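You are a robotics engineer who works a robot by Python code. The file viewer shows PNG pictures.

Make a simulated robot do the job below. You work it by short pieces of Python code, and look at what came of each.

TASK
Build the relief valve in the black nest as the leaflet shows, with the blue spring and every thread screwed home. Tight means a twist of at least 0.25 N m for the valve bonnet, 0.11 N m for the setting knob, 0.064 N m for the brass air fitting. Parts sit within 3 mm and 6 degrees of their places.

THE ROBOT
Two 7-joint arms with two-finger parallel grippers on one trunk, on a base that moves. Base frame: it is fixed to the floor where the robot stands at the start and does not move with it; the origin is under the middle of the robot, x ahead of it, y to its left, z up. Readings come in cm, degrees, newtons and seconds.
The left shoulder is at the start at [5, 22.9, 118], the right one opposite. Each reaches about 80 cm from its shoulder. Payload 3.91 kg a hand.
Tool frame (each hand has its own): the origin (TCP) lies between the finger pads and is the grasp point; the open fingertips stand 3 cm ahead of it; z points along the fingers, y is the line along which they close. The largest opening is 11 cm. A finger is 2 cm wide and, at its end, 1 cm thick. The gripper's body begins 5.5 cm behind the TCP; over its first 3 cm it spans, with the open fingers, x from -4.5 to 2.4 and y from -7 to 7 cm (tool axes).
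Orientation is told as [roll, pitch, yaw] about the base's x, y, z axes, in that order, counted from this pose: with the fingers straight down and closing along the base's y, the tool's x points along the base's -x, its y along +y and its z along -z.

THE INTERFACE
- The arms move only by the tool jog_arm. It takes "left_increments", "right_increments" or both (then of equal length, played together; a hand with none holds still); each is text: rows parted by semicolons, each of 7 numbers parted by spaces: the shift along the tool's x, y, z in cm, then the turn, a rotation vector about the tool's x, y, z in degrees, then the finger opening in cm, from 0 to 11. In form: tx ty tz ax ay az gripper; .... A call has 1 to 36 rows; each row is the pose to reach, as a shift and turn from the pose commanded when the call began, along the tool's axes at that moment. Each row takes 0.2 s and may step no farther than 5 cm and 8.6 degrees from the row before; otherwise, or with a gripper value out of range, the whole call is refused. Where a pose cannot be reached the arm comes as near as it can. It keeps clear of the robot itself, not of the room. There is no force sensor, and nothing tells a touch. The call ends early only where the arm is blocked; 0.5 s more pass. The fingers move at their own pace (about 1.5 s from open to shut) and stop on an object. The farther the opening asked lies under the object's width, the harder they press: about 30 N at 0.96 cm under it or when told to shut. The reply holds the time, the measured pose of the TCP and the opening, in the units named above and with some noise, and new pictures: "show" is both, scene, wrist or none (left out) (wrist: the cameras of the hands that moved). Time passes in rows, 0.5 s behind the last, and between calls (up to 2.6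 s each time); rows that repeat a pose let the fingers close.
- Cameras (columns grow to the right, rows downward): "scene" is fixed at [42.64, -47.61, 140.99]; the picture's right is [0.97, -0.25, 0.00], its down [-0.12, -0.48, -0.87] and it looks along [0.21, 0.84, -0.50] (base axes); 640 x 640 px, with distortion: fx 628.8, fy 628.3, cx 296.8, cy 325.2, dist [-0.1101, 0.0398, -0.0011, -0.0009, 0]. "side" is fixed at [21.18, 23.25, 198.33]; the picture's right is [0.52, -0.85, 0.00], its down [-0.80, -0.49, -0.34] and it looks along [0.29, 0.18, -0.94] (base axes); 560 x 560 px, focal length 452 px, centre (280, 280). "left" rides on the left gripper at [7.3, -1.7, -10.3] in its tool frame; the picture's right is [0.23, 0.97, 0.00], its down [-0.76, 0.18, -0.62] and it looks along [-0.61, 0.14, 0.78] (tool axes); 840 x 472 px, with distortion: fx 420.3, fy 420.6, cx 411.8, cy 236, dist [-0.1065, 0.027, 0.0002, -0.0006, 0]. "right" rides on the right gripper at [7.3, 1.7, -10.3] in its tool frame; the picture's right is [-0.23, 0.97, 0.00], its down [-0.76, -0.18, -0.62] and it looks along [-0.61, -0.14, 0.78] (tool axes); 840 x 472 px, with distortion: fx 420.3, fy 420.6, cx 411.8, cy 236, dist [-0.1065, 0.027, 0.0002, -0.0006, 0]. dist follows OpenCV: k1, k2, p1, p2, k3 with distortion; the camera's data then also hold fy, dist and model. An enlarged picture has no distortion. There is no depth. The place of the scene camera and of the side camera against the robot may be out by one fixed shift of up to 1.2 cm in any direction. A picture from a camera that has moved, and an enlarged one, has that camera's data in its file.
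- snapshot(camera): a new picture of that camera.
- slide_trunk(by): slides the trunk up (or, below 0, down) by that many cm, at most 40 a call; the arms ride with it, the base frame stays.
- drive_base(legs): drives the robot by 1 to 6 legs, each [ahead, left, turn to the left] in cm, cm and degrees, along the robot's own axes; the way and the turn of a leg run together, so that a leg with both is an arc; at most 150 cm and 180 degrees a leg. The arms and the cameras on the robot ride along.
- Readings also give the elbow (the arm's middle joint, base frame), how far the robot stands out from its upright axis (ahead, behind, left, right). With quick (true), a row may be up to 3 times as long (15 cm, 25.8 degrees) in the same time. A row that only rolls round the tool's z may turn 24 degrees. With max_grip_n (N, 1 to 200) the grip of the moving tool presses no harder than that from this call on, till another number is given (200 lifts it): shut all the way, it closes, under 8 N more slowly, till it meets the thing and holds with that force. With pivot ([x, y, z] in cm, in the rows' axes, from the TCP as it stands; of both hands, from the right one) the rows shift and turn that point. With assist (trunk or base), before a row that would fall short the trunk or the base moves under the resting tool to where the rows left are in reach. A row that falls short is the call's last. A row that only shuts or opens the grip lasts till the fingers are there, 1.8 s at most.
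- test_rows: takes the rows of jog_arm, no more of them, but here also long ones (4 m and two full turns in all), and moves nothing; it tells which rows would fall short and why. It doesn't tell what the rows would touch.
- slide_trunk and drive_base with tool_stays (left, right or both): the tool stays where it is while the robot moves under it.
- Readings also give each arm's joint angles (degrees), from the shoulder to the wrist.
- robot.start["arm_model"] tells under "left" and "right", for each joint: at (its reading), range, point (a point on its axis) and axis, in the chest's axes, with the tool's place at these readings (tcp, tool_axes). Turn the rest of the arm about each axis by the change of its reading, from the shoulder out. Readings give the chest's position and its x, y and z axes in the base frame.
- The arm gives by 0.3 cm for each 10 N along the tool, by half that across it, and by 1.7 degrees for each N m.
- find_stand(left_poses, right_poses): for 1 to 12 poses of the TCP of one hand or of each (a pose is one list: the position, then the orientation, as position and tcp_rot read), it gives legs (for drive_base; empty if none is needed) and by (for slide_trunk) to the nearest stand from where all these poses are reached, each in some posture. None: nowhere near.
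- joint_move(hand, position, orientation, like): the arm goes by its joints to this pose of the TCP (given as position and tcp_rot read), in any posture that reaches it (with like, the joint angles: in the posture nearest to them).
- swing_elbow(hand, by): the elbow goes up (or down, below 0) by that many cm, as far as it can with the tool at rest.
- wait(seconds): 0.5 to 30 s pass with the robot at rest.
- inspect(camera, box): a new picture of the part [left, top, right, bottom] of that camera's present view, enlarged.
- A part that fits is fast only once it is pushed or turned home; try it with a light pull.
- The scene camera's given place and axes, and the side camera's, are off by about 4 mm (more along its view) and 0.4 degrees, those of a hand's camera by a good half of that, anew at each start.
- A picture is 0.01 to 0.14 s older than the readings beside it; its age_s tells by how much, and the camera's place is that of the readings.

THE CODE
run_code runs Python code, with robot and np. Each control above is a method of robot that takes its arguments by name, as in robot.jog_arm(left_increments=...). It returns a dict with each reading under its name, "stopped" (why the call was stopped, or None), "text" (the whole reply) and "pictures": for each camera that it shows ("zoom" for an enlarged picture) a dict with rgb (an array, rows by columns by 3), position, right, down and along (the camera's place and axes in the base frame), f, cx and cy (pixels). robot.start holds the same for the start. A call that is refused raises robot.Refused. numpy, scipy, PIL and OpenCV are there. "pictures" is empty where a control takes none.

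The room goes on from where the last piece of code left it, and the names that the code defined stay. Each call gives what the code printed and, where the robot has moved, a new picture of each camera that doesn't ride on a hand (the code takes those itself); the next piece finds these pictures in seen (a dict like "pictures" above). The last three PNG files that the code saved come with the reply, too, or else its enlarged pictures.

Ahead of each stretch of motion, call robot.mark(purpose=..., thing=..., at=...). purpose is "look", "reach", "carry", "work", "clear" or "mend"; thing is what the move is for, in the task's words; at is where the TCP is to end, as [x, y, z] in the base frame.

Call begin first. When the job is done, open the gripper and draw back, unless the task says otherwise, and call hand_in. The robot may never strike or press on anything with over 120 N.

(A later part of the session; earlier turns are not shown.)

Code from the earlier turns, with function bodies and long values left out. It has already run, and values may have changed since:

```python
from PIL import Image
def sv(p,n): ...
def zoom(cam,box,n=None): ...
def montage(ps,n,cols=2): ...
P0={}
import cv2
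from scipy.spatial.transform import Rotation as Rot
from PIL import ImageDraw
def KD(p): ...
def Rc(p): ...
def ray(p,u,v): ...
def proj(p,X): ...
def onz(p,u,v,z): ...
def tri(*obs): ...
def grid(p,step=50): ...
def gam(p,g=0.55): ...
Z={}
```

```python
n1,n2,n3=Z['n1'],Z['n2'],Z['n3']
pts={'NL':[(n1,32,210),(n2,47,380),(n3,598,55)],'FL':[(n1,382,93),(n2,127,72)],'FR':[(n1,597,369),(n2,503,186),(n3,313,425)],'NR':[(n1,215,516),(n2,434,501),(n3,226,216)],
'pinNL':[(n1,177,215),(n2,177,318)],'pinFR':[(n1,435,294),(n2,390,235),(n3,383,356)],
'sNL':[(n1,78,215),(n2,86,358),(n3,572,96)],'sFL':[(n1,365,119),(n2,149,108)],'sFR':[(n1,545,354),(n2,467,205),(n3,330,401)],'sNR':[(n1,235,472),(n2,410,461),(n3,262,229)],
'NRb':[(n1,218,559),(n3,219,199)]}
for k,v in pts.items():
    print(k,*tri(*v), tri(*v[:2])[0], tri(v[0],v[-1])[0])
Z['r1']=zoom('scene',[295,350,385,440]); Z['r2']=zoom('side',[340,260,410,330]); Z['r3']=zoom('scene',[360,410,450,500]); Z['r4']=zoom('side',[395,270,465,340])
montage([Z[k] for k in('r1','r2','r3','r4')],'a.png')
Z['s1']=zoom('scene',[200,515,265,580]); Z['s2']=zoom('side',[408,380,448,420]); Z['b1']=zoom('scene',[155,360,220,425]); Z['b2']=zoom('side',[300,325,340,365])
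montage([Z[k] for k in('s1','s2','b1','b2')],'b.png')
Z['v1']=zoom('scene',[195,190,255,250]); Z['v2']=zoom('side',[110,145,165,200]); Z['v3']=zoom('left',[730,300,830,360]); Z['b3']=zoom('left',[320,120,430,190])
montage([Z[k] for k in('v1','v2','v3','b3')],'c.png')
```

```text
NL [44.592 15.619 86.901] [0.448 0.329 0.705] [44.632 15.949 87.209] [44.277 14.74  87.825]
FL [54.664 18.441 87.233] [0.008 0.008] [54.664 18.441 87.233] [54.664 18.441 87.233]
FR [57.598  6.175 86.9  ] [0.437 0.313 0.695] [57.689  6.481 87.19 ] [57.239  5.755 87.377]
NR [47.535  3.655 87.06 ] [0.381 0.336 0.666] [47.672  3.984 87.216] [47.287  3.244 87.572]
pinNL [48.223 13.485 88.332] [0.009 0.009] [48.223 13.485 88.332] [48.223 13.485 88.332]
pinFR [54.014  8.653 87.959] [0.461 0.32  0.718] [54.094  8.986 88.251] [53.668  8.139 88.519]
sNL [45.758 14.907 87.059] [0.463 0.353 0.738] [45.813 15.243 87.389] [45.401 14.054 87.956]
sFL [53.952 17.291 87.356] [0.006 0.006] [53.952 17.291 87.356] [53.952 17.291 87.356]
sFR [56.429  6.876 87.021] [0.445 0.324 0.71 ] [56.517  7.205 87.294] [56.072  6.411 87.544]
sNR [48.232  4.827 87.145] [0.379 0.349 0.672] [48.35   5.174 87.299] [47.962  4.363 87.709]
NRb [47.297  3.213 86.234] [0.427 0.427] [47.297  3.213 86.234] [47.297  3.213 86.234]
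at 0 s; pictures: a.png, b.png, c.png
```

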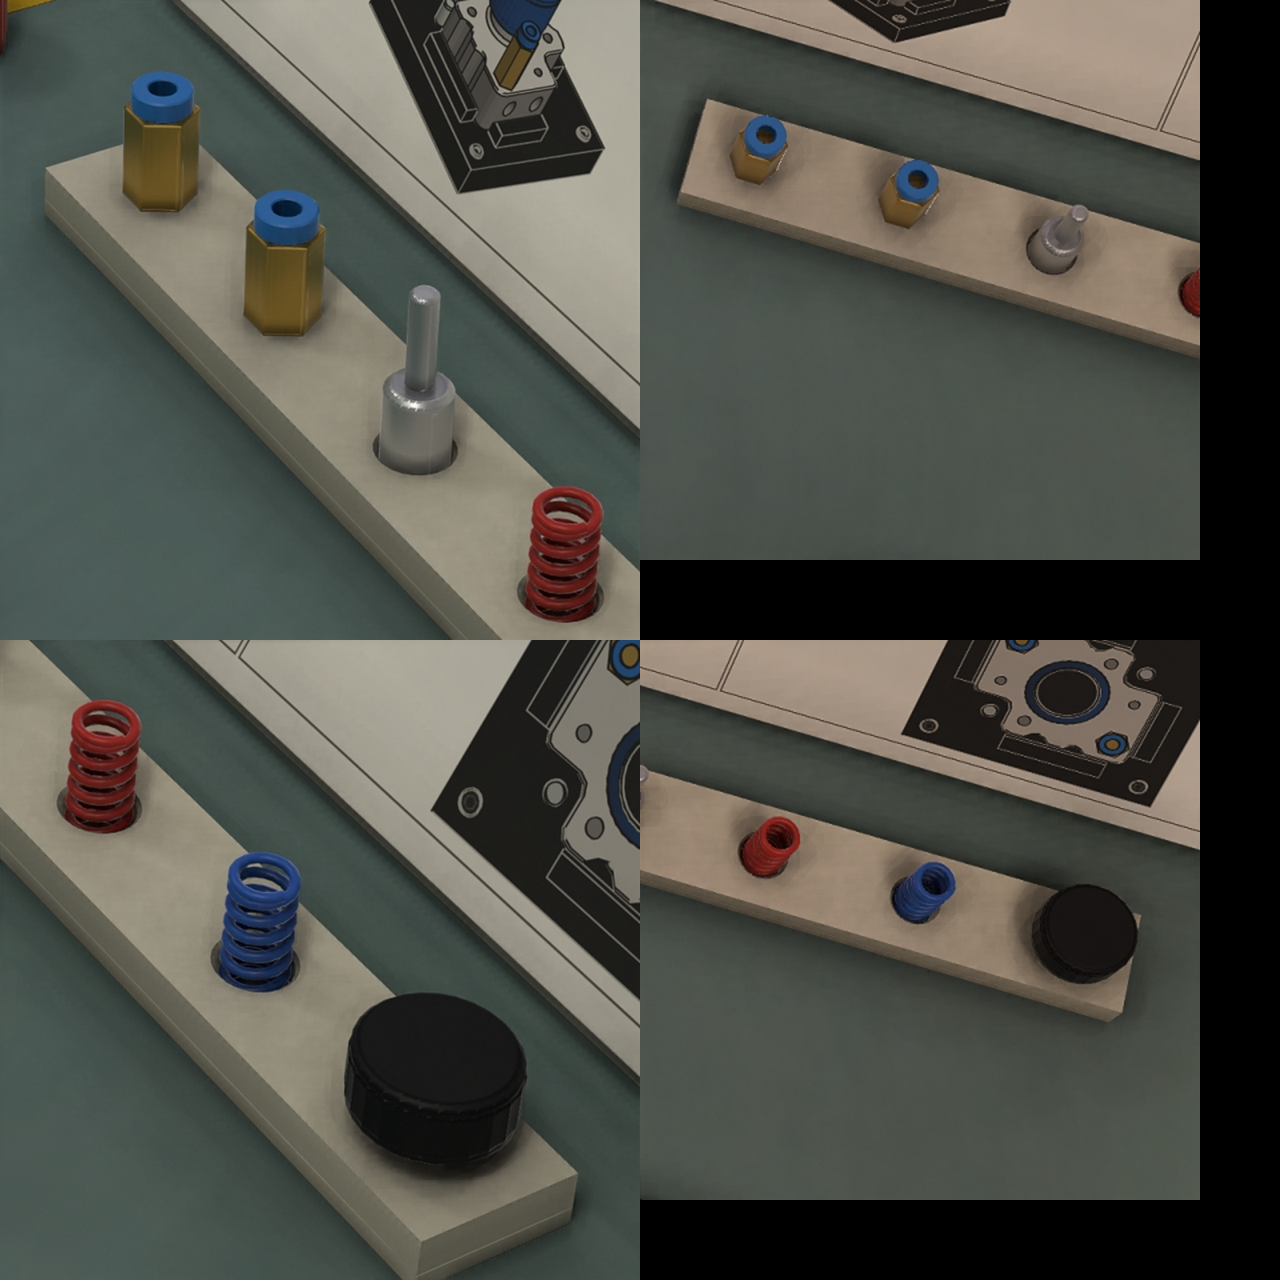

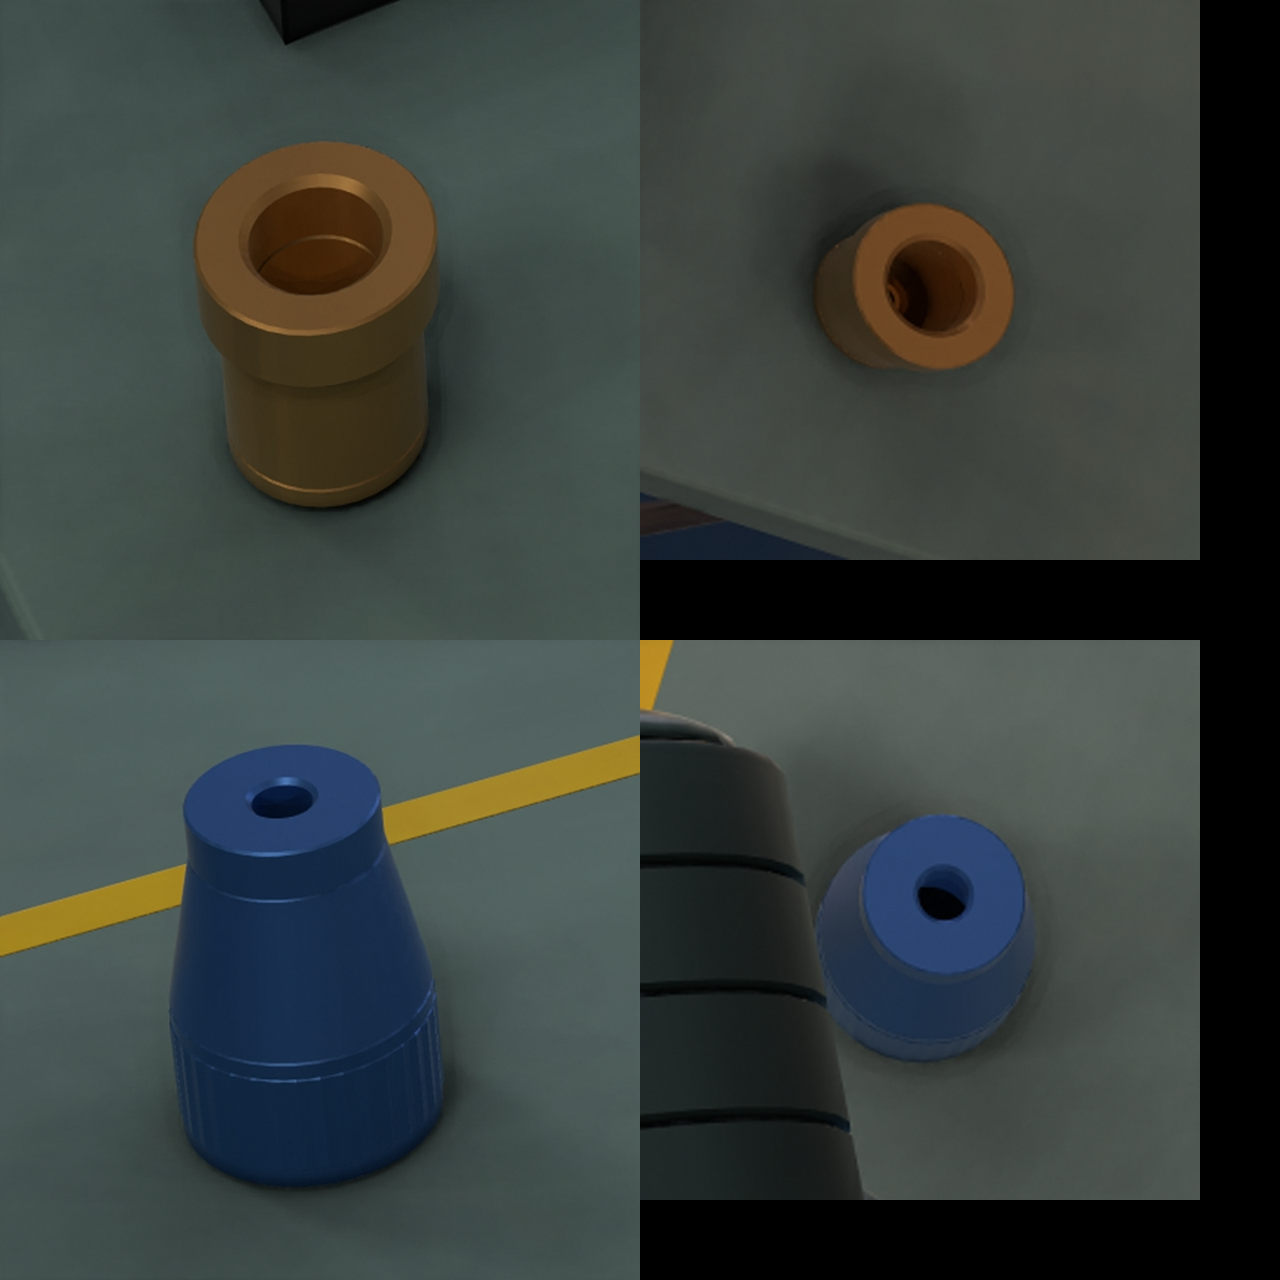

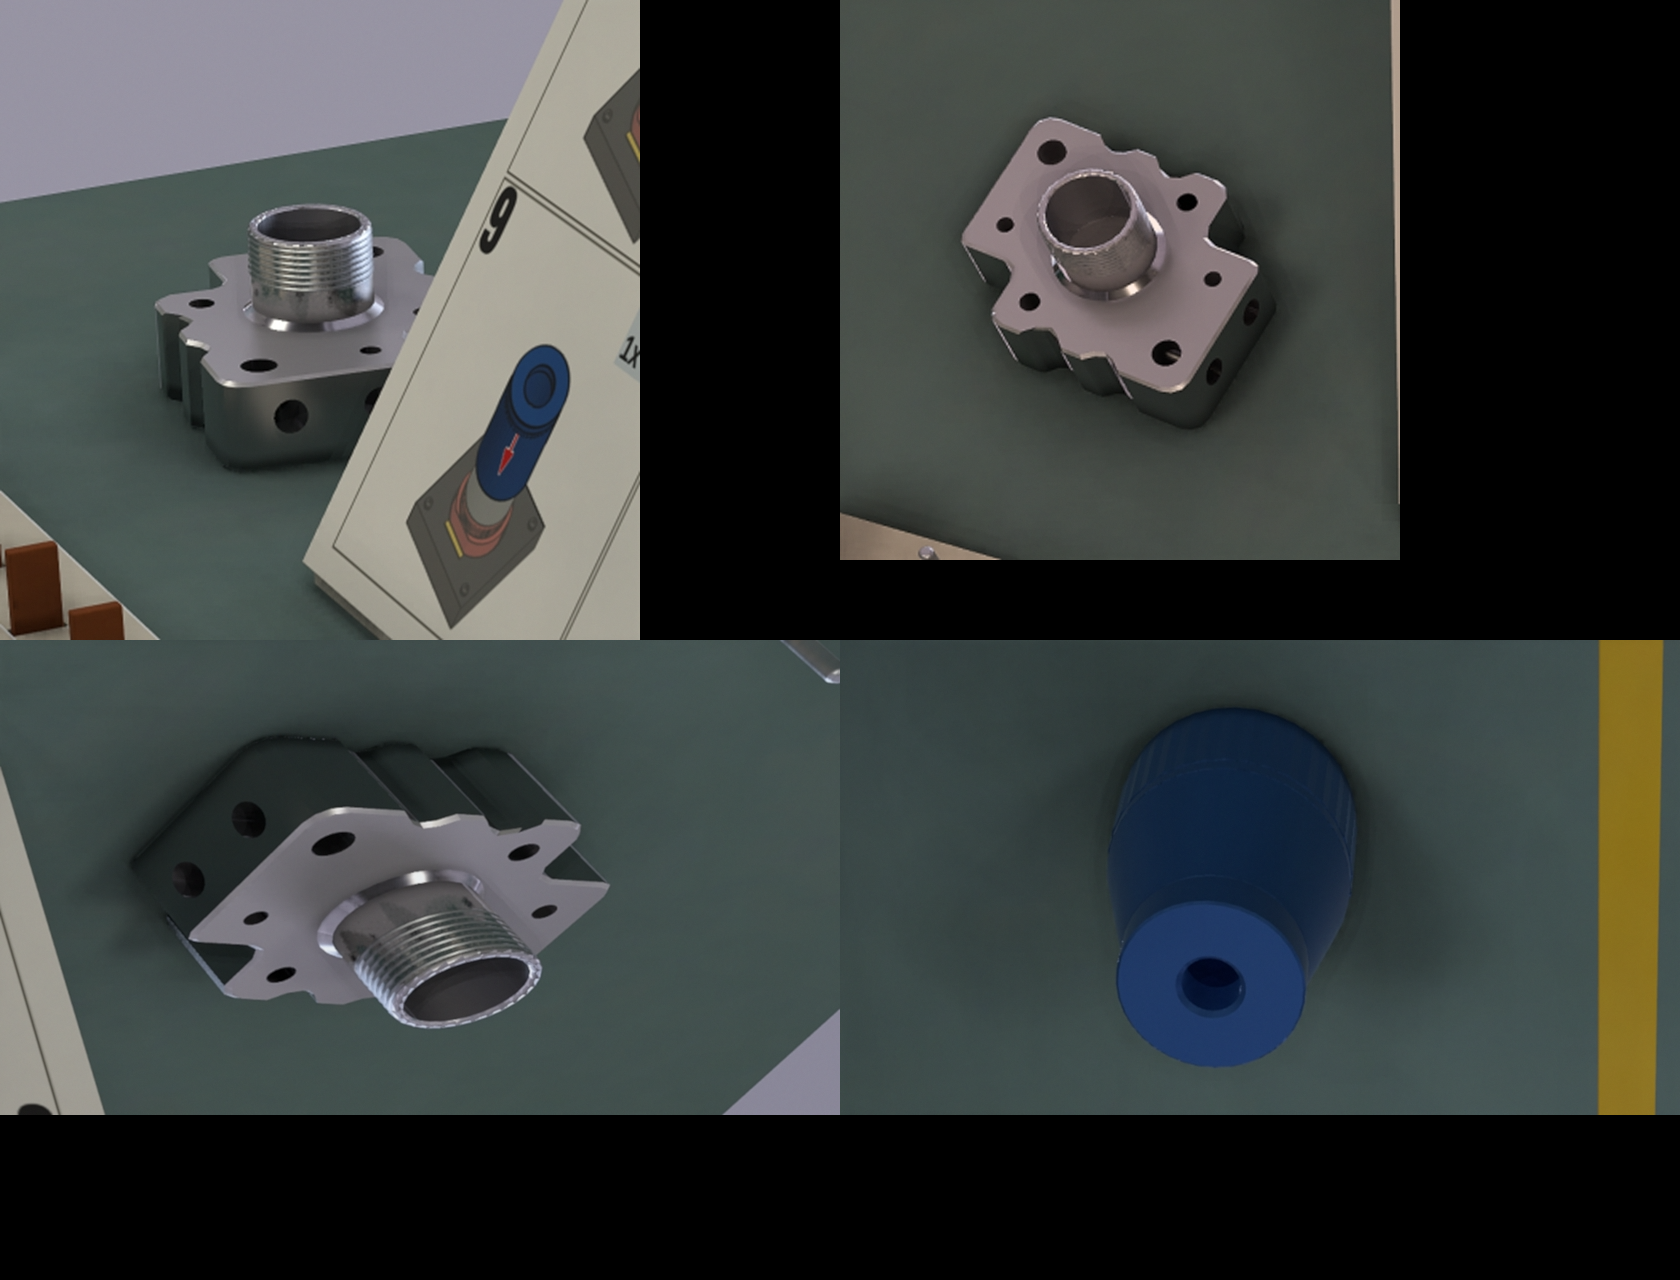

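```python
r1,r2,r3,r4,s1,s2,b1,b2,v1,v2,v3,b3=[Z[k] for k in 'r1 r2 r3 r4 s1 s2 b1 b2 v1 v2 v3 b3'.split()]
pts2={'fit1':[(r1,162,88),(r2,125,134)],'fit2':[(r1,287,208),(r2,277,179)],'pop':[(r1,425,292),(r2,439,213)],'red':[(r3,106,78),(r4,140,195)],'blue':[(r3,264,233),(r4,295,240)],
'knob':[(r3,437,408),(r4,447,290)],'rackNL':[(r1,46,170),(r2,41,192)],'rackNR':[(r3,421,601),(r4,483,372)],'rackFR':[(r3,577,533),(r4,501,274)],
'seat':[(s1,316,236),(s2,295,286)],'bon':[(b1,282,157),(b2,304,254),(b3,370,343)],
'neck':[(v1,310,226),(v2,251,210),(v3,466,348)],'hA':[(v1,259,365),(v2,326,353),(v3,333,203)],'hB':[(v1,202,303),(v2,190,301),(v3,524,212)],'hC':[(v1,371,350),(v2,372,279),(v3,256,278)],
'hD':[(v2,212,152),(v1,368,251)],'hE':[(v2,347,202),(v3,281,335)],'hF':[(v2,165,225),(v3,544,271)]}
T={}
for k,v in {**pts,**pts2}.items():
    T[k]=tri(*v[:2])[0]; print(k,*tri(*v[:2]), tri(*v)[1])
def wid(p,a,b,X):
    d=(np.array(X)-p['position'])@p['along']; return np.hypot(a[0]-b[0],a[1]-b[1])*d/p['f']
def zat(p,u,v,xy):
    o,d=ray(p,u,v); t=((np.array(xy[:2])-o[:2])@d[:2])/(d[:2]@d[:2]); return (o+t*d)
print('fit collar',wid(r1,(131,0),(194,0),T['fit1']),'hex',wid(r1,(123,0),(199,0),T['fit1']))
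print('pop stem',wid(r1,(409,0),(441,0),T['pop']),'body',wid(r1,(381,0),(455,0),T['pop']),'shoulder',zat(r1,419,388,T['pop']),'hole',zat(r1,415,448,T['pop']))
print('spring',wid(r3,(227,0),(301,0),T['blue']),'knob',wid(r3,(345,0),(527,0),T['knob']))
print('seat',wid(s1,(195,0),(438,0),T['seat']),wid(s1,(225,0),(427,0),T['seat']-[0,0,2.5]),wid(s1,(248,0),(383,0),T['seat']), zat(s1,328,428,T['seat']))
print('bon',wid(b1,(184,0),(382,0),T['bon']),wid(b1,(173,0),(443,0),T['bon']-[0,0,4]),wid(b1,(251,0),(313,0),T['bon']))
print('neck',wid(v1,(248,0),(373,0),T['neck']),wid(v1,(258,0),(362,0),T['neck']))
```

```text
NL [44.632 15.949 87.209] [0.006 0.006] [0.448 0.329 0.705]
FL [54.664 18.441 87.233] [0.008 0.008] [0.008 0.008]
FR [57.689  6.481 87.19 ] [0.014 0.014] [0.437 0.313 0.695]
NR [47.672  3.984 87.216] [0.022 0.022] [0.381 0.336 0.666]
pinNL [48.223 13.485 88.332] [0.009 0.009] [0.009 0.009]
pinFR [54.094  8.986 88.251] [0.036 0.036] [0.461 0.32  0.718]
sNL [45.813 15.243 87.389] [0.03 0.03] [0.463 0.353 0.738]
sFL [53.952 17.291 87.356] [0.006 0.006] [0.006 0.006]
sFR [56.517  7.205 87.294] [0.028 0.028] [0.445 0.324 0.71 ]
sNR [48.35   5.174 87.299] [0.015 0.015] [0.379 0.349 0.672]
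NRb [47.297  3.213 86.234] [0.427 0.427] [0.427 0.427]
fit1 [65.037 27.559 89.787] [0.001 0.001] [0.001 0.001]
fit2 [66.267 22.715 89.748] [0.019 0.019] [0.019 0.019]
pop [67.489 17.863 90.829] [0.027 0.027] [0.027 0.027]
red [68.701 13.034 89.138] [0.027 0.027] [0.027 0.027]
blue [69.941  8.203 89.076] [0.021 0.021] [0.021 0.021]
knob [71.114  3.386 88.875] [0.087 0.087] [0.087 0.087]
rackNL [62.912 29.036 87.089] [0.009 0.009] [0.009 0.009]
rackNR [69.999  0.956 87.006] [0.016 0.016] [0.016 0.016]
rackFR [73.292  1.8   86.977] [0.01 0.01] [0.01 0.01]
seat [47.233 -1.803 88.921] [0.025 0.025] [0.025 0.025]
bon [45.195 26.341 91.498] [0.019 0.019] [0.151 0.206 0.342]
neck [61.344 95.563 90.511] [0.141 0.141] [0.466 0.3   0.616]
hA [59.563 92.318 88.527] [0.101 0.101] [0.452 0.263 0.619]
hB [58.879 96.498 88.566] [0.121 0.121] [0.463 0.277 0.622]
hC [62.129 92.695 88.503] [0.095 0.095] [0.439 0.252 0.601]
hD [63.054 98.972 88.57 ] [0.093 0.093] [0.093 0.093]
hE [64.542 96.018 86.689] [0.02 0.02] [0.02 0.02]
hF [61.231 99.956 86.667] [0.035 0.035] [0.035 0.035]
fit collar 1.3299767318001738 hex 1.6044163748700508
pop stem 0.6166489610608068 body 1.4260007224531157 shoulder [67.5   17.858 88.546] hole [67.489 17.863 87.078]
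spring 1.3398733026398342 knob 3.1401327076240526
seat 2.69919046691443 2.286371166172974 1.4995502593969054 [47.231 -1.803 85.803]
bon 2.8362772511743763 3.9555956789457323 0.8881272200647038
neck 2.824336164405117 2.349847688785057
at 0 s; pictures: none, as the robot has not moved
```

```python
Z['f1']=zoom('side',[220,400,440,560]); Z['f2']=zoom('side',[0,150,260,410]); Z['f3']=zoom('scene',[40,300,380,640]);Z['f4']=zoom('side',[340,340,560,560])
montage([grid(gam(Z[k],.7)) for k in('f1','f2','f3','f4')],'a.png')
Z['f5']=zoom('left',[0,0,420,236]);Z['f6']=zoom('left',[420,0,840,236])
montage([gam(Z['f5'],.7),gam(Z['f6'],.7)],'b.png',1)
th=np.radians(14); U=np.array([np.cos(th),np.sin(th),0]); W=np.array([-np.sin(th),np.cos(th),0])
def uw(X): return np.array([X@U,X@W,X[2]])
for n,(u,v) in {'NL':(20,290),'FL':(113,118),'NR':(466,424),'board1 L':(165,197),'board1 top':(163,88),'board2 L':(327,257),'board2 R':(485,300)}.items():
    X=onz(P0['side'],u,v,85.8); print(n,X,uw(X))
print(uw(tri((P0['scene'],281,121),(P0['side'],163,88))[0]),uw(tri((P0['scene'],403,181),(P0['side'],357,153))[0]),uw(tri((P0['scene'],637,288),(P0['side'],544,202))[0]))
for k in T: print(k,uw(T[k]))
print(robot.find_stand(left_poses=[[61,95,91,0,0,4]]) )
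```

```text
NL [ 17.234 100.9    85.8  ] [41.132 93.733 85.8  ]
FL [ 73.206 114.732  85.8  ] [98.788 93.613 85.8  ]
NR [ 47.612 -12.318  85.8  ] [ 43.218 -23.47   85.8  ]
board1 L [59.527 85.068 85.8  ] [78.339 68.14  85.8  ]
board1 top [ 90.321 108.637  85.8  ] [113.92   83.559  85.8  ]
board2 L [67.593 36.974 85.8  ] [74.53  19.524 85.8  ]
board2 R [78.629 -4.018 85.8  ] [ 75.321 -22.921  85.8  ]
[ 93.057  67.911 112.437] [ 89.467  19.412 112.392] [ 89.832 -22.172 112.019]
NL [47.165  4.678 87.209]
FL [57.501  4.669 87.233]
FR [57.543 -7.667 87.19 ]
NR [47.219 -7.667 87.216]
pinNL [50.053  1.418 88.332]
pinFR [54.661 -4.368 88.251]
sNL [48.139  3.707 87.389]
sFL [56.532  3.725 87.356]
sFR [56.581 -6.682 87.294]
sNR [48.165 -6.677 87.299]
NRb [46.67  -8.325 86.234]
fit1 [69.773 11.006 89.787]
fit2 [69.794  6.009 89.748]
pop [69.806  1.005 90.829]
red [69.813 -3.973 89.138]
blue [69.848 -8.961 89.076]
knob [ 69.82  -13.919  88.875]
rackNL [68.068 12.954 87.089]
rackNR [ 68.151 -16.007  87.006]
rackFR [ 71.551 -15.984  86.977]
seat [ 45.394 -13.176  88.921]
bon [50.225 14.624 91.498]
neck [82.641 77.883 90.511]
hA [80.127 75.167 88.527]
hB [80.475 79.388 88.566]
hC [82.709 74.911 88.503]
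hD [85.125 80.777 88.57 ]
hE [85.854 77.551 86.689]
hF [83.594 82.174 86.667]
{'stopped': None, 'text': 'legs: [[7.5, 52.5, 0.0], [0.0, 0.0, -15.0]]\nby: 0.0', 'legs': [[7.5, 52.5, 0.0], [0.0, 0.0, -15.0]], 'by': 0.0, 'pictures': {}}
at 0 s; pictures: scene, side, a.png, b.png
```

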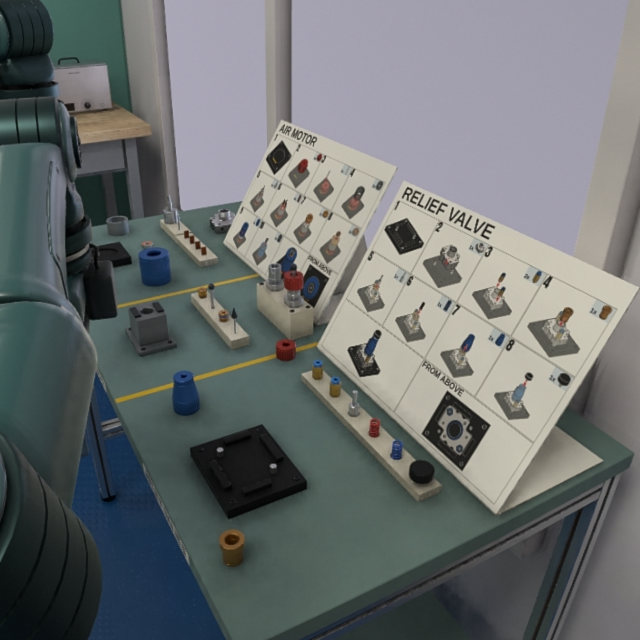

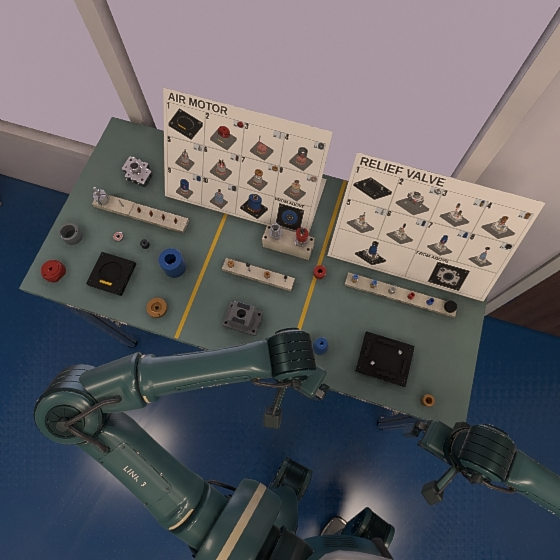

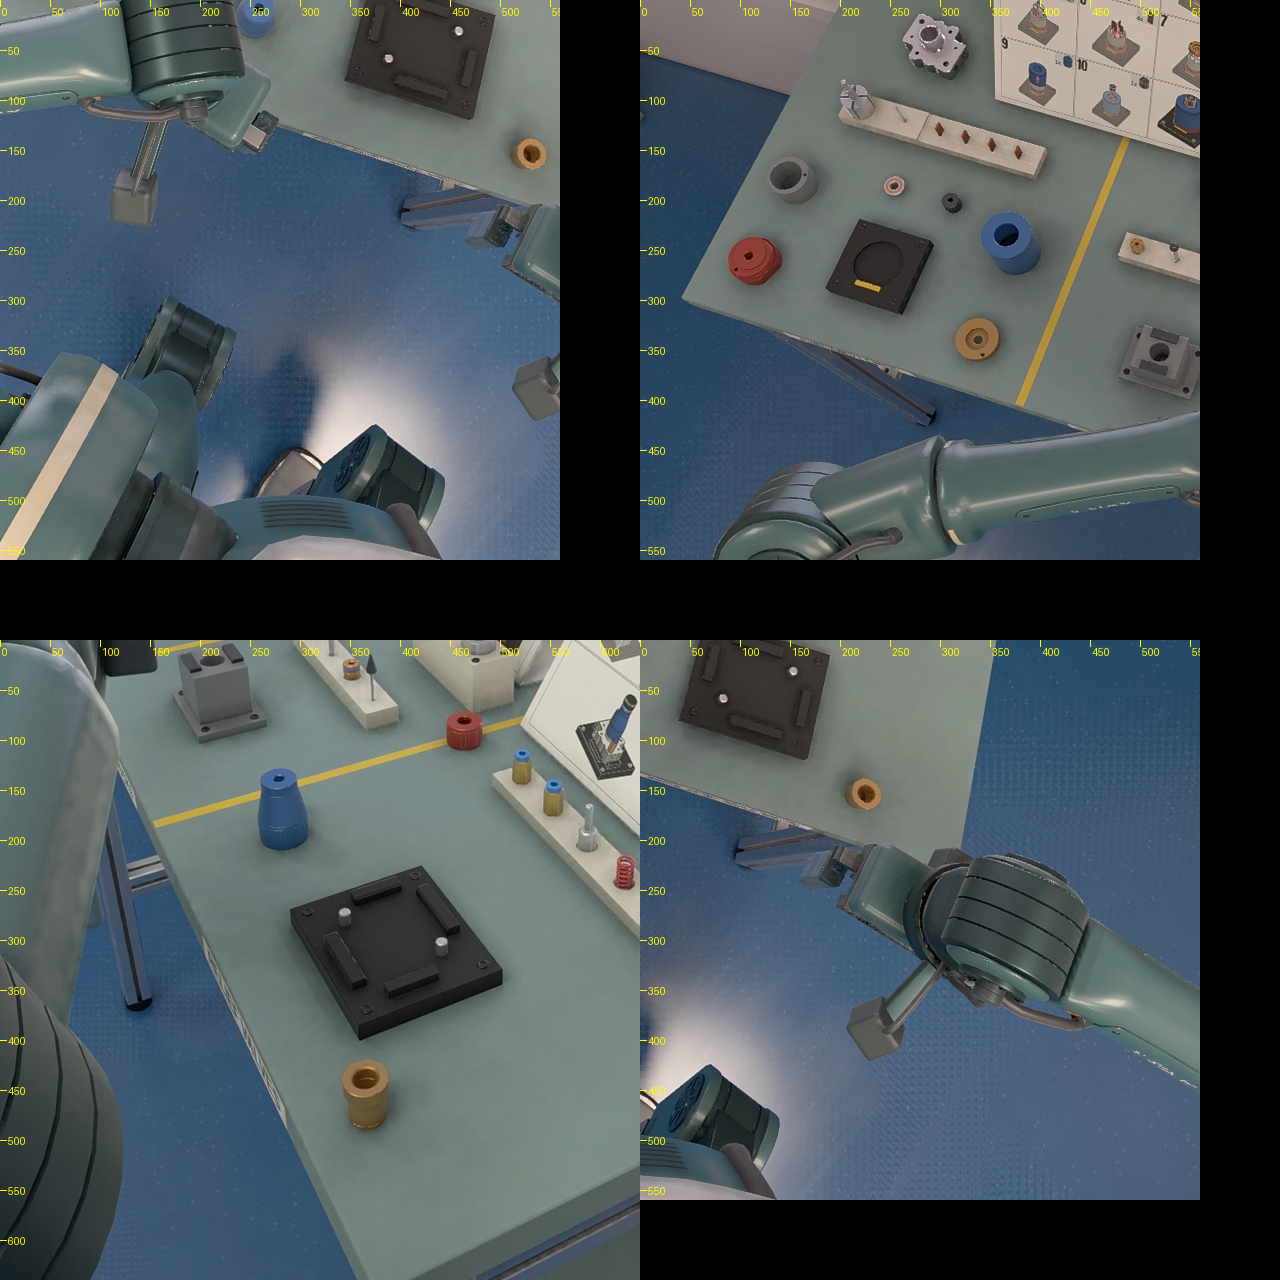

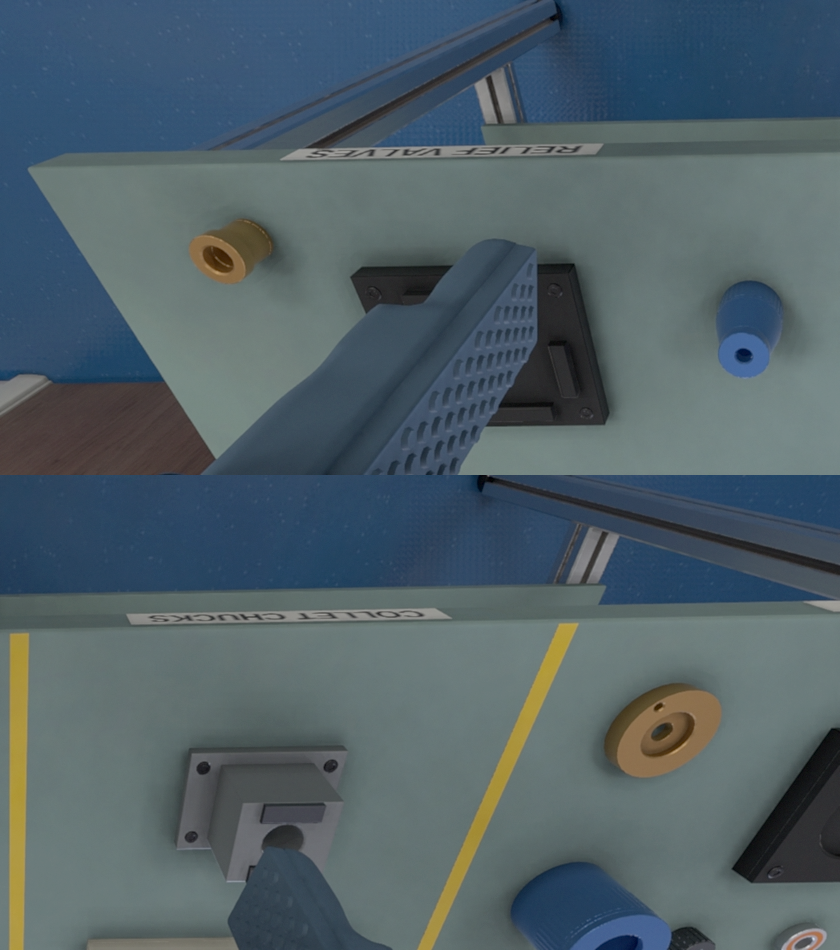

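```python
X,e=tri((Z['f5'],481,126),(P0['right'],404,80)); print('shelf corner',X,uw(X),e)
print('shelf left',uw(onz(Z['f6'],605,110,X[2])))
print('foot R',uw(onz(Z['f5'],558,12,0)),uw(onz(P0['right'],397,12,0)),'foot L',uw(onz(Z['f6'],484,8,0)),uw(onz(Z['f2'],287,420,0)),uw(onz(Z['f3'],138,365,0)))
for z in (5,15,25): print('wheel',onz(Z['f1'],300,447,z),onz(Z['f1'],258,490,z),onz(Z['f1'],325,462,z))
Z['f1']=zoom('side',[290,470,380,560]); Image.fromarray(grid(gam(Z['f1'],.6))).save('a.png')
Z['g1']=zoom('left',[180,80,320,280]);Z['g2']=zoom('left',[520,160,740,360]);Z['g3']=zoom('side',[280,350,350,420]);Z['g4']=zoom('side',[395,405,465,475])
montage([gam(Z[k],.7) for k in('g1','g2','g3','g4')],'b.png')
```

```text
shelf corner [56.905 -9.203 29.354] [ 52.988 -22.696  29.354] [0.363 0.363]
shelf left [52.974 92.721 29.354]
foot R [ 45.362 -19.726   0.   ] [ 43.794 -20.504   0.   ] foot L [46.036 90.682  0.   ] [44.768 91.578  0.   ] [44.468 93.149  0.   ]
wheel [ 9.969 -9.675  5.   ] [ 1.688 -7.148  5.   ] [ 10.175 -13.846   5.   ]
wheel [10.549 -7.972 15.   ] [ 2.696 -5.576 15.   ] [ 10.744 -11.927  15.   ]
wheel [11.129 -6.269 25.   ] [ 3.704 -4.003 25.   ] [ 11.313 -10.008  25.   ]
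at 0 s; pictures: a.png, b.png
```

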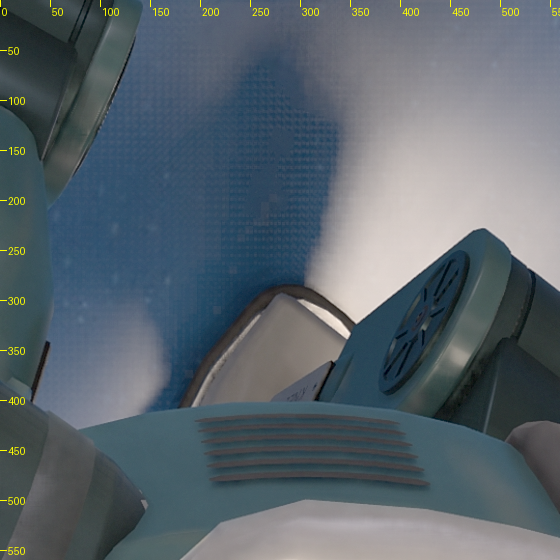

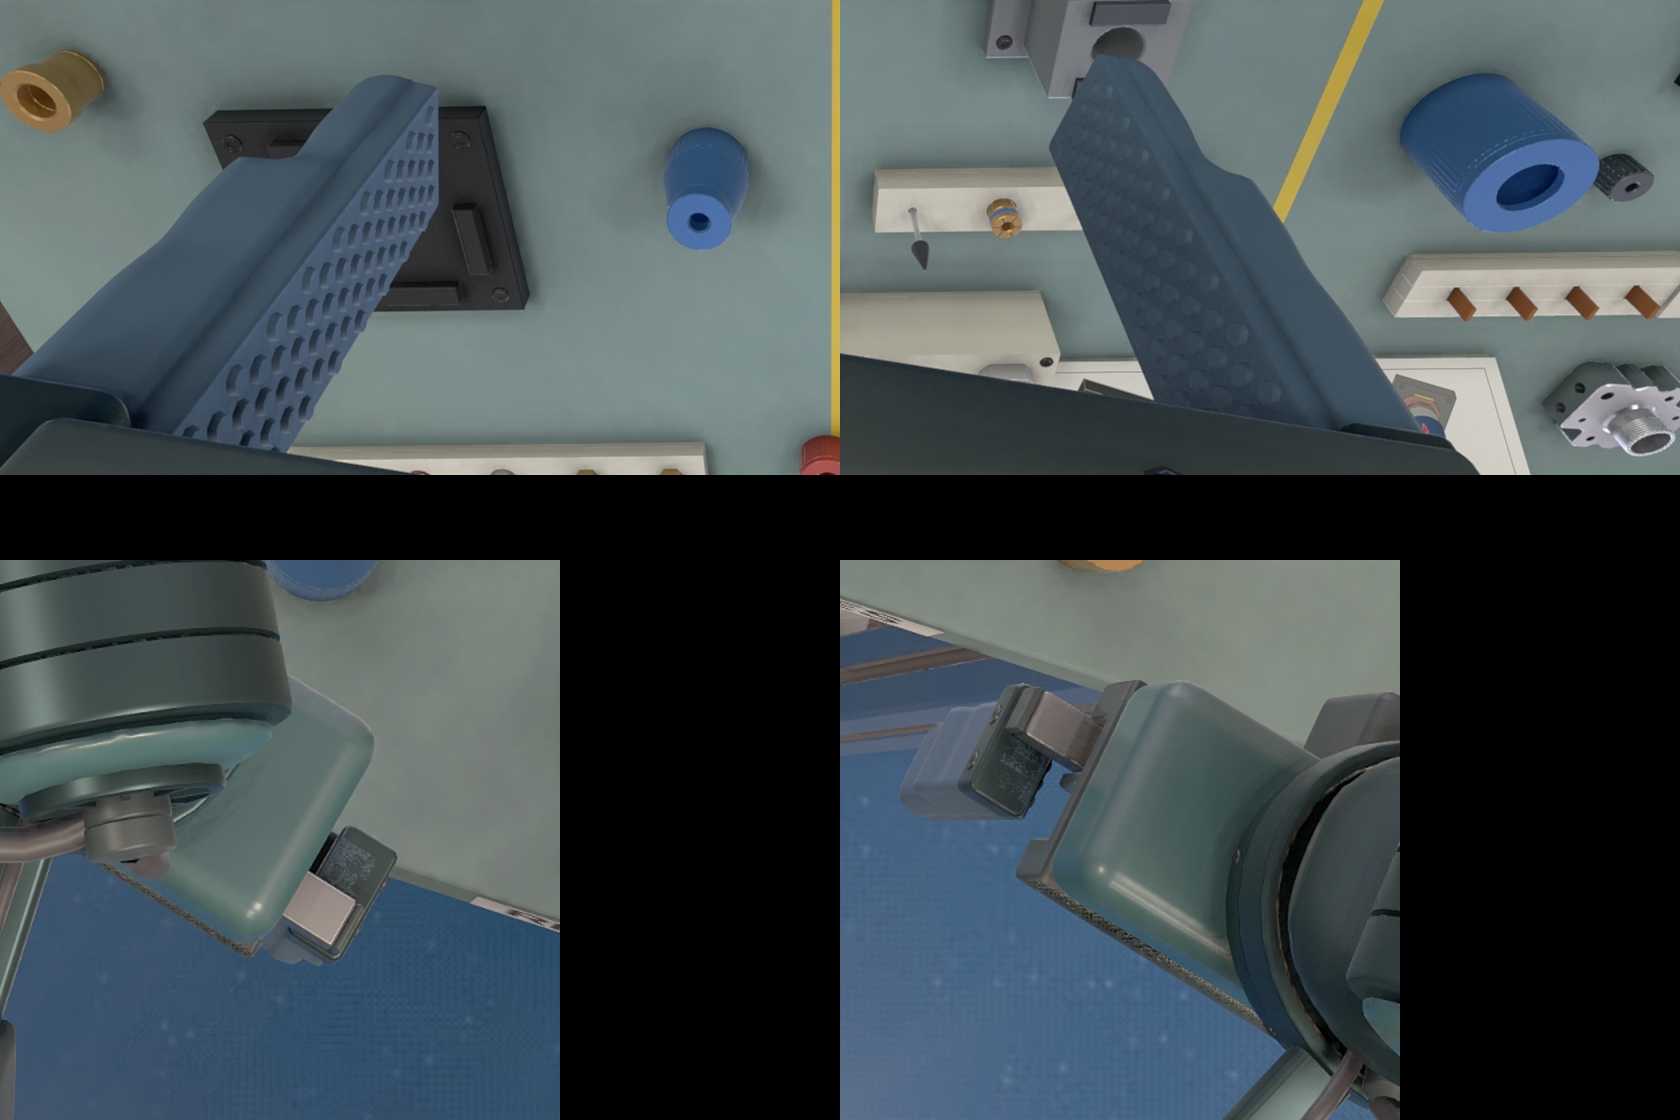

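```python
for n,(u,v) in {'post':(45,47),'wall a':(0,145),'wall b':(150,272),'door':(380,235),'corner':(0,0)}.items():
    X=onz(P0['right'],u,v,0); print(n,X,uw(X))
Image.fromarray(gam(zoom('right',[0,0,300,170]),.6)).save('a.png')
AM=robot.start['arm_model']
def fk(q,h='left'):
    m=AM[h]; R=np.eye(3); t=np.zeros(3); pts=[]
    for i in range(7):
        a=np.array(m['axis'][i]);a/=np.linalg.norm(a);p=np.array(m['point'][i]); pts.append(R@p+t)
        Ri=Rot.from_rotvec(a*np.radians(q[i]-m['at'][i])).as_matrix()
        t=t+R@(p-Ri@p); R=R@Ri
    return R@np.array(m['tcp'])+t, R@np.array(m['tool_axes']).T, np.array(pts)
R0=np.diag([-1.,1,-1])
def Rt(rpy): return Rot.from_euler('xyz',rpy,degrees=True).as_matrix()@R0
from scipy.optimize import least_squares
def ik(X,rpy,base,q0,cz=118,h='left',wq=0.01):
    Rb=Rot.from_euler('z',base[2],degrees=True).as_matrix(); Xc=Rb.T@(np.array(X)-[base[0],base[1],cz]); Rg=Rb.T@Rt(rpy)
    lo,hi=np.array(AM[h]['range']).T
    def f(q):
        p,R,_=fk(q,h); return np.r_[(p-Xc)*10,Rot.from_matrix(R@Rg.T).as_rotvec()*300,(q-q0)[:6]*wq]
    s=least_squares(f,np.clip(q0,lo+.1,hi-.1),bounds=(lo,hi)); p,R,pts=fk(s.x,h)
    return s.x,np.linalg.norm(s.fun[:6])/10,Rb@pts[3]+[base[0],base[1],cz]
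a=onz(v2,350,380,88.5);b=onz(v2,418,265,88.5);c=onz(v2,122,238,88.5);d=onz(v2,195,125,88.5)
print(np.degrees(np.arctan2(*(b-a)[1::-1])),np.degrees(np.arctan2(*(d-c)[1::-1])),a,b,c,d)
q0=np.array(robot.start['left_joint angles'])
def B(u,w,hd): X=u*U+w*W; return [X[0],X[1],hd]
for base in (B(11,55,-25),B(14,56,-20),B(12,60,-25)):
    print('base',np.array(base))
    for z in (104,89.5):
      for yaw in (4,184):
        q,e,el=ik([61,95,z],[0,0,yaw],base,q0+[0,0,0,0,0,0,yaw]); print(z,yaw,q.round(0),round(e,2),uw(el).round(0))
base=B(2,-12,-25); print(np.array(base))
for k,X in dict(nest=[51,11,95],fit1=[65,27.5,91],knob=[71,3.4,91],seat=[47,-2,91],bon=[45,26,93]).items():
    for yaw in (14,194):
        q,e,el=ik(X,[0,0,yaw],base,q0+[0,0,0,0,0,0,yaw]); print(k,yaw,q.round(0),round(e,2),uw(el).round(0))
```

```text
post [  29.66  -110.069    0.   ] [   2.151 -113.975    0.   ]
wall a [  51.587 -149.664    0.   ] [  13.847 -157.698    0.   ]
wall b [ 115.777 -132.222   -0.   ] [  80.351 -156.304   -0.   ]
door [118.949 -34.048   0.   ] [107.179 -61.813   0.   ]
corner [  16.041 -113.371   -0.   ] [ -11.862 -113.884   -0.   ]
9.176455576077721 8.001390986828818 [59.343 91.274 88.5  ] [63.26  91.907 88.5  ] [59.646 99.438 88.5  ] [63.635 99.998 88.5  ]
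base [ -2.632  56.027 -25.   ]
104 4 [ -36.  110.   21.   65.  -68.   83. -168.] 0.0 [ 54.  87. 126.]
104 184 [-36. 110.  21.  65. -68.  83.  12.] 0.0 [ 54.  87. 126.]
89.5 4 [  30.   66.  -17.   62. -116.   94. -170.] 0.0 [ 53.  86. 107.]
89.5 184 [  30.   66.  -17.   62. -116.   94.   10.] 0.0 [ 53.  86. 107.]
base [  0.037  57.723 -20.   ]
104 4 [ -39.  115.   24.   72.  -66.   79. -163.] 0.0 [ 55.  89. 128.]
104 184 [-39. 115.  24.  72. -66.  80.  17.] 0.0 [ 55.  89. 128.]
89.5 4 [ -63.  117.   25.   70.  -61.   59. -165.] 0.0 [ 58.  87. 123.]
89.5 184 [-63. 117.  25.  70. -61.  59.  15.] 0.0 [ 58.  87. 123.]
base [ -2.872  61.121 -25.   ]
104 4 [ -38.  114.   23.   70.  -66.   80. -160.] 0.0 [ 55.  90. 127.]
104 184 [-38. 114.  23.  70. -66.  80.  20.] 0.0 [ 55.  90. 127.]
89.5 4 [ -62.  115.   24.   68.  -61.   59. -163.] 0.0 [ 58.  88. 123.]
89.5 184 [-62. 115.  24.  68. -61.  59.  17.] 0.0 [ 58.  88. 123.]
[  4.844 -11.16  -25.   ]
nest 14 [ -33.   87.   26.  124.  -96.   86. -109.] 0.0 [ 41.  26. 116.]
nest 194 [-33.  87.  26. 124. -96.  86.  71.] 0.0 [ 41.  26. 116.]
fit1 14 [  15.   74.  -10.   75. -106.   91. -152.] 0.0 [ 42.  23. 110.]
fit1 194 [  15.   74.  -10.   75. -106.   91.   28.] 0.0 [ 42.  23. 110.]
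knob 14 [ -66.  143.   21.   68.  -44.   54. -138.] 0.0 [ 50.   2. 126.]
knob 194 [-66. 143.  21.  68. -44.  54.  42.] 0.0 [ 50.   2. 126.]
seat 14 [-56. 127.  31. 128. -92.  55. -77.] 0.0 [ 49.  11. 127.]
seat 194 [-56. 127.  31. 128. -92.  55. 103.] 0.0 [ 49.  11. 127.]
bon 14 [ -56.   53.   61.  123. -107.  100. -141.] 0.0 [ 26.  31. 108.]
bon 194 [ -56.   53.   61.  123. -107.  100.   39.] 0.0 [ 26.  31. 108.]
at 0 s; pictures: a.png
```

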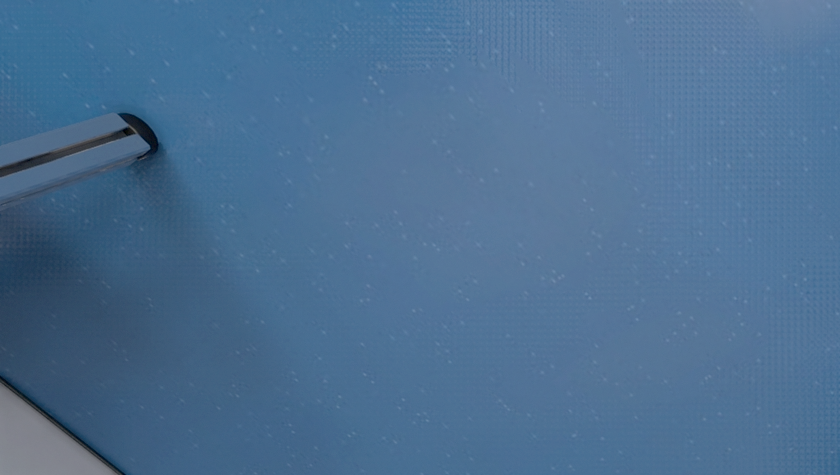

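```python
ss=[robot.snapshot(camera='left') for i in range(6)]
print(ss[0].keys(), ss[0]['text'])
for s in ss: p=s['pictures']['left']; print(p['position'],p['right'],p['along'],p['age_s'])
print(robot.test_rows(left_increments='0 0 1 0 0 0 11'))
import inspect as _i
print([m for m in dir(robot) if not m.startswith('_')])
Z['l1']=zoom('left',[145,100,315,220]); Z['l2']=zoom('left',[70,90,140,150]); Z['rb']=zoom('right',[710,45,820,125]); Z['rs']=zoom('right',[410,140,480,195])
montage([gam(Z[k],.7) for k in('l1','l2','rb','rs')],'a.png')
```

```text
dict_keys(['stopped', 'text', 'taken', 'pictures']) taken
[ 24.18  25.6  126.68] [-0.227  0.974 -0.001] [ 0.608  0.141 -0.781] 0.03
[ 24.18  25.6  126.68] [-0.227  0.974 -0.001] [ 0.608  0.141 -0.781] 0.03
[ 24.18  25.6  126.68] [-0.227  0.974 -0.001] [ 0.608  0.141 -0.781] 0.03
[ 24.18  25.6  126.68] [-0.227  0.974 -0.001] [ 0.608  0.141 -0.781] 0.03
[ 24.18  25.6  126.68] [-0.227  0.974 -0.001] [ 0.608  0.141 -0.781] 0.03
[ 24.18  25.6  126.68] [-0.227  0.974 -0.001] [ 0.608  0.141 -0.781] 0.03
{'stopped': None, 'text': 'every row is in reach', 'every row is in reach': '', 'pictures': {}}
['Refused', 'start']
at 0 s; pictures: scene, side, a.png
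```

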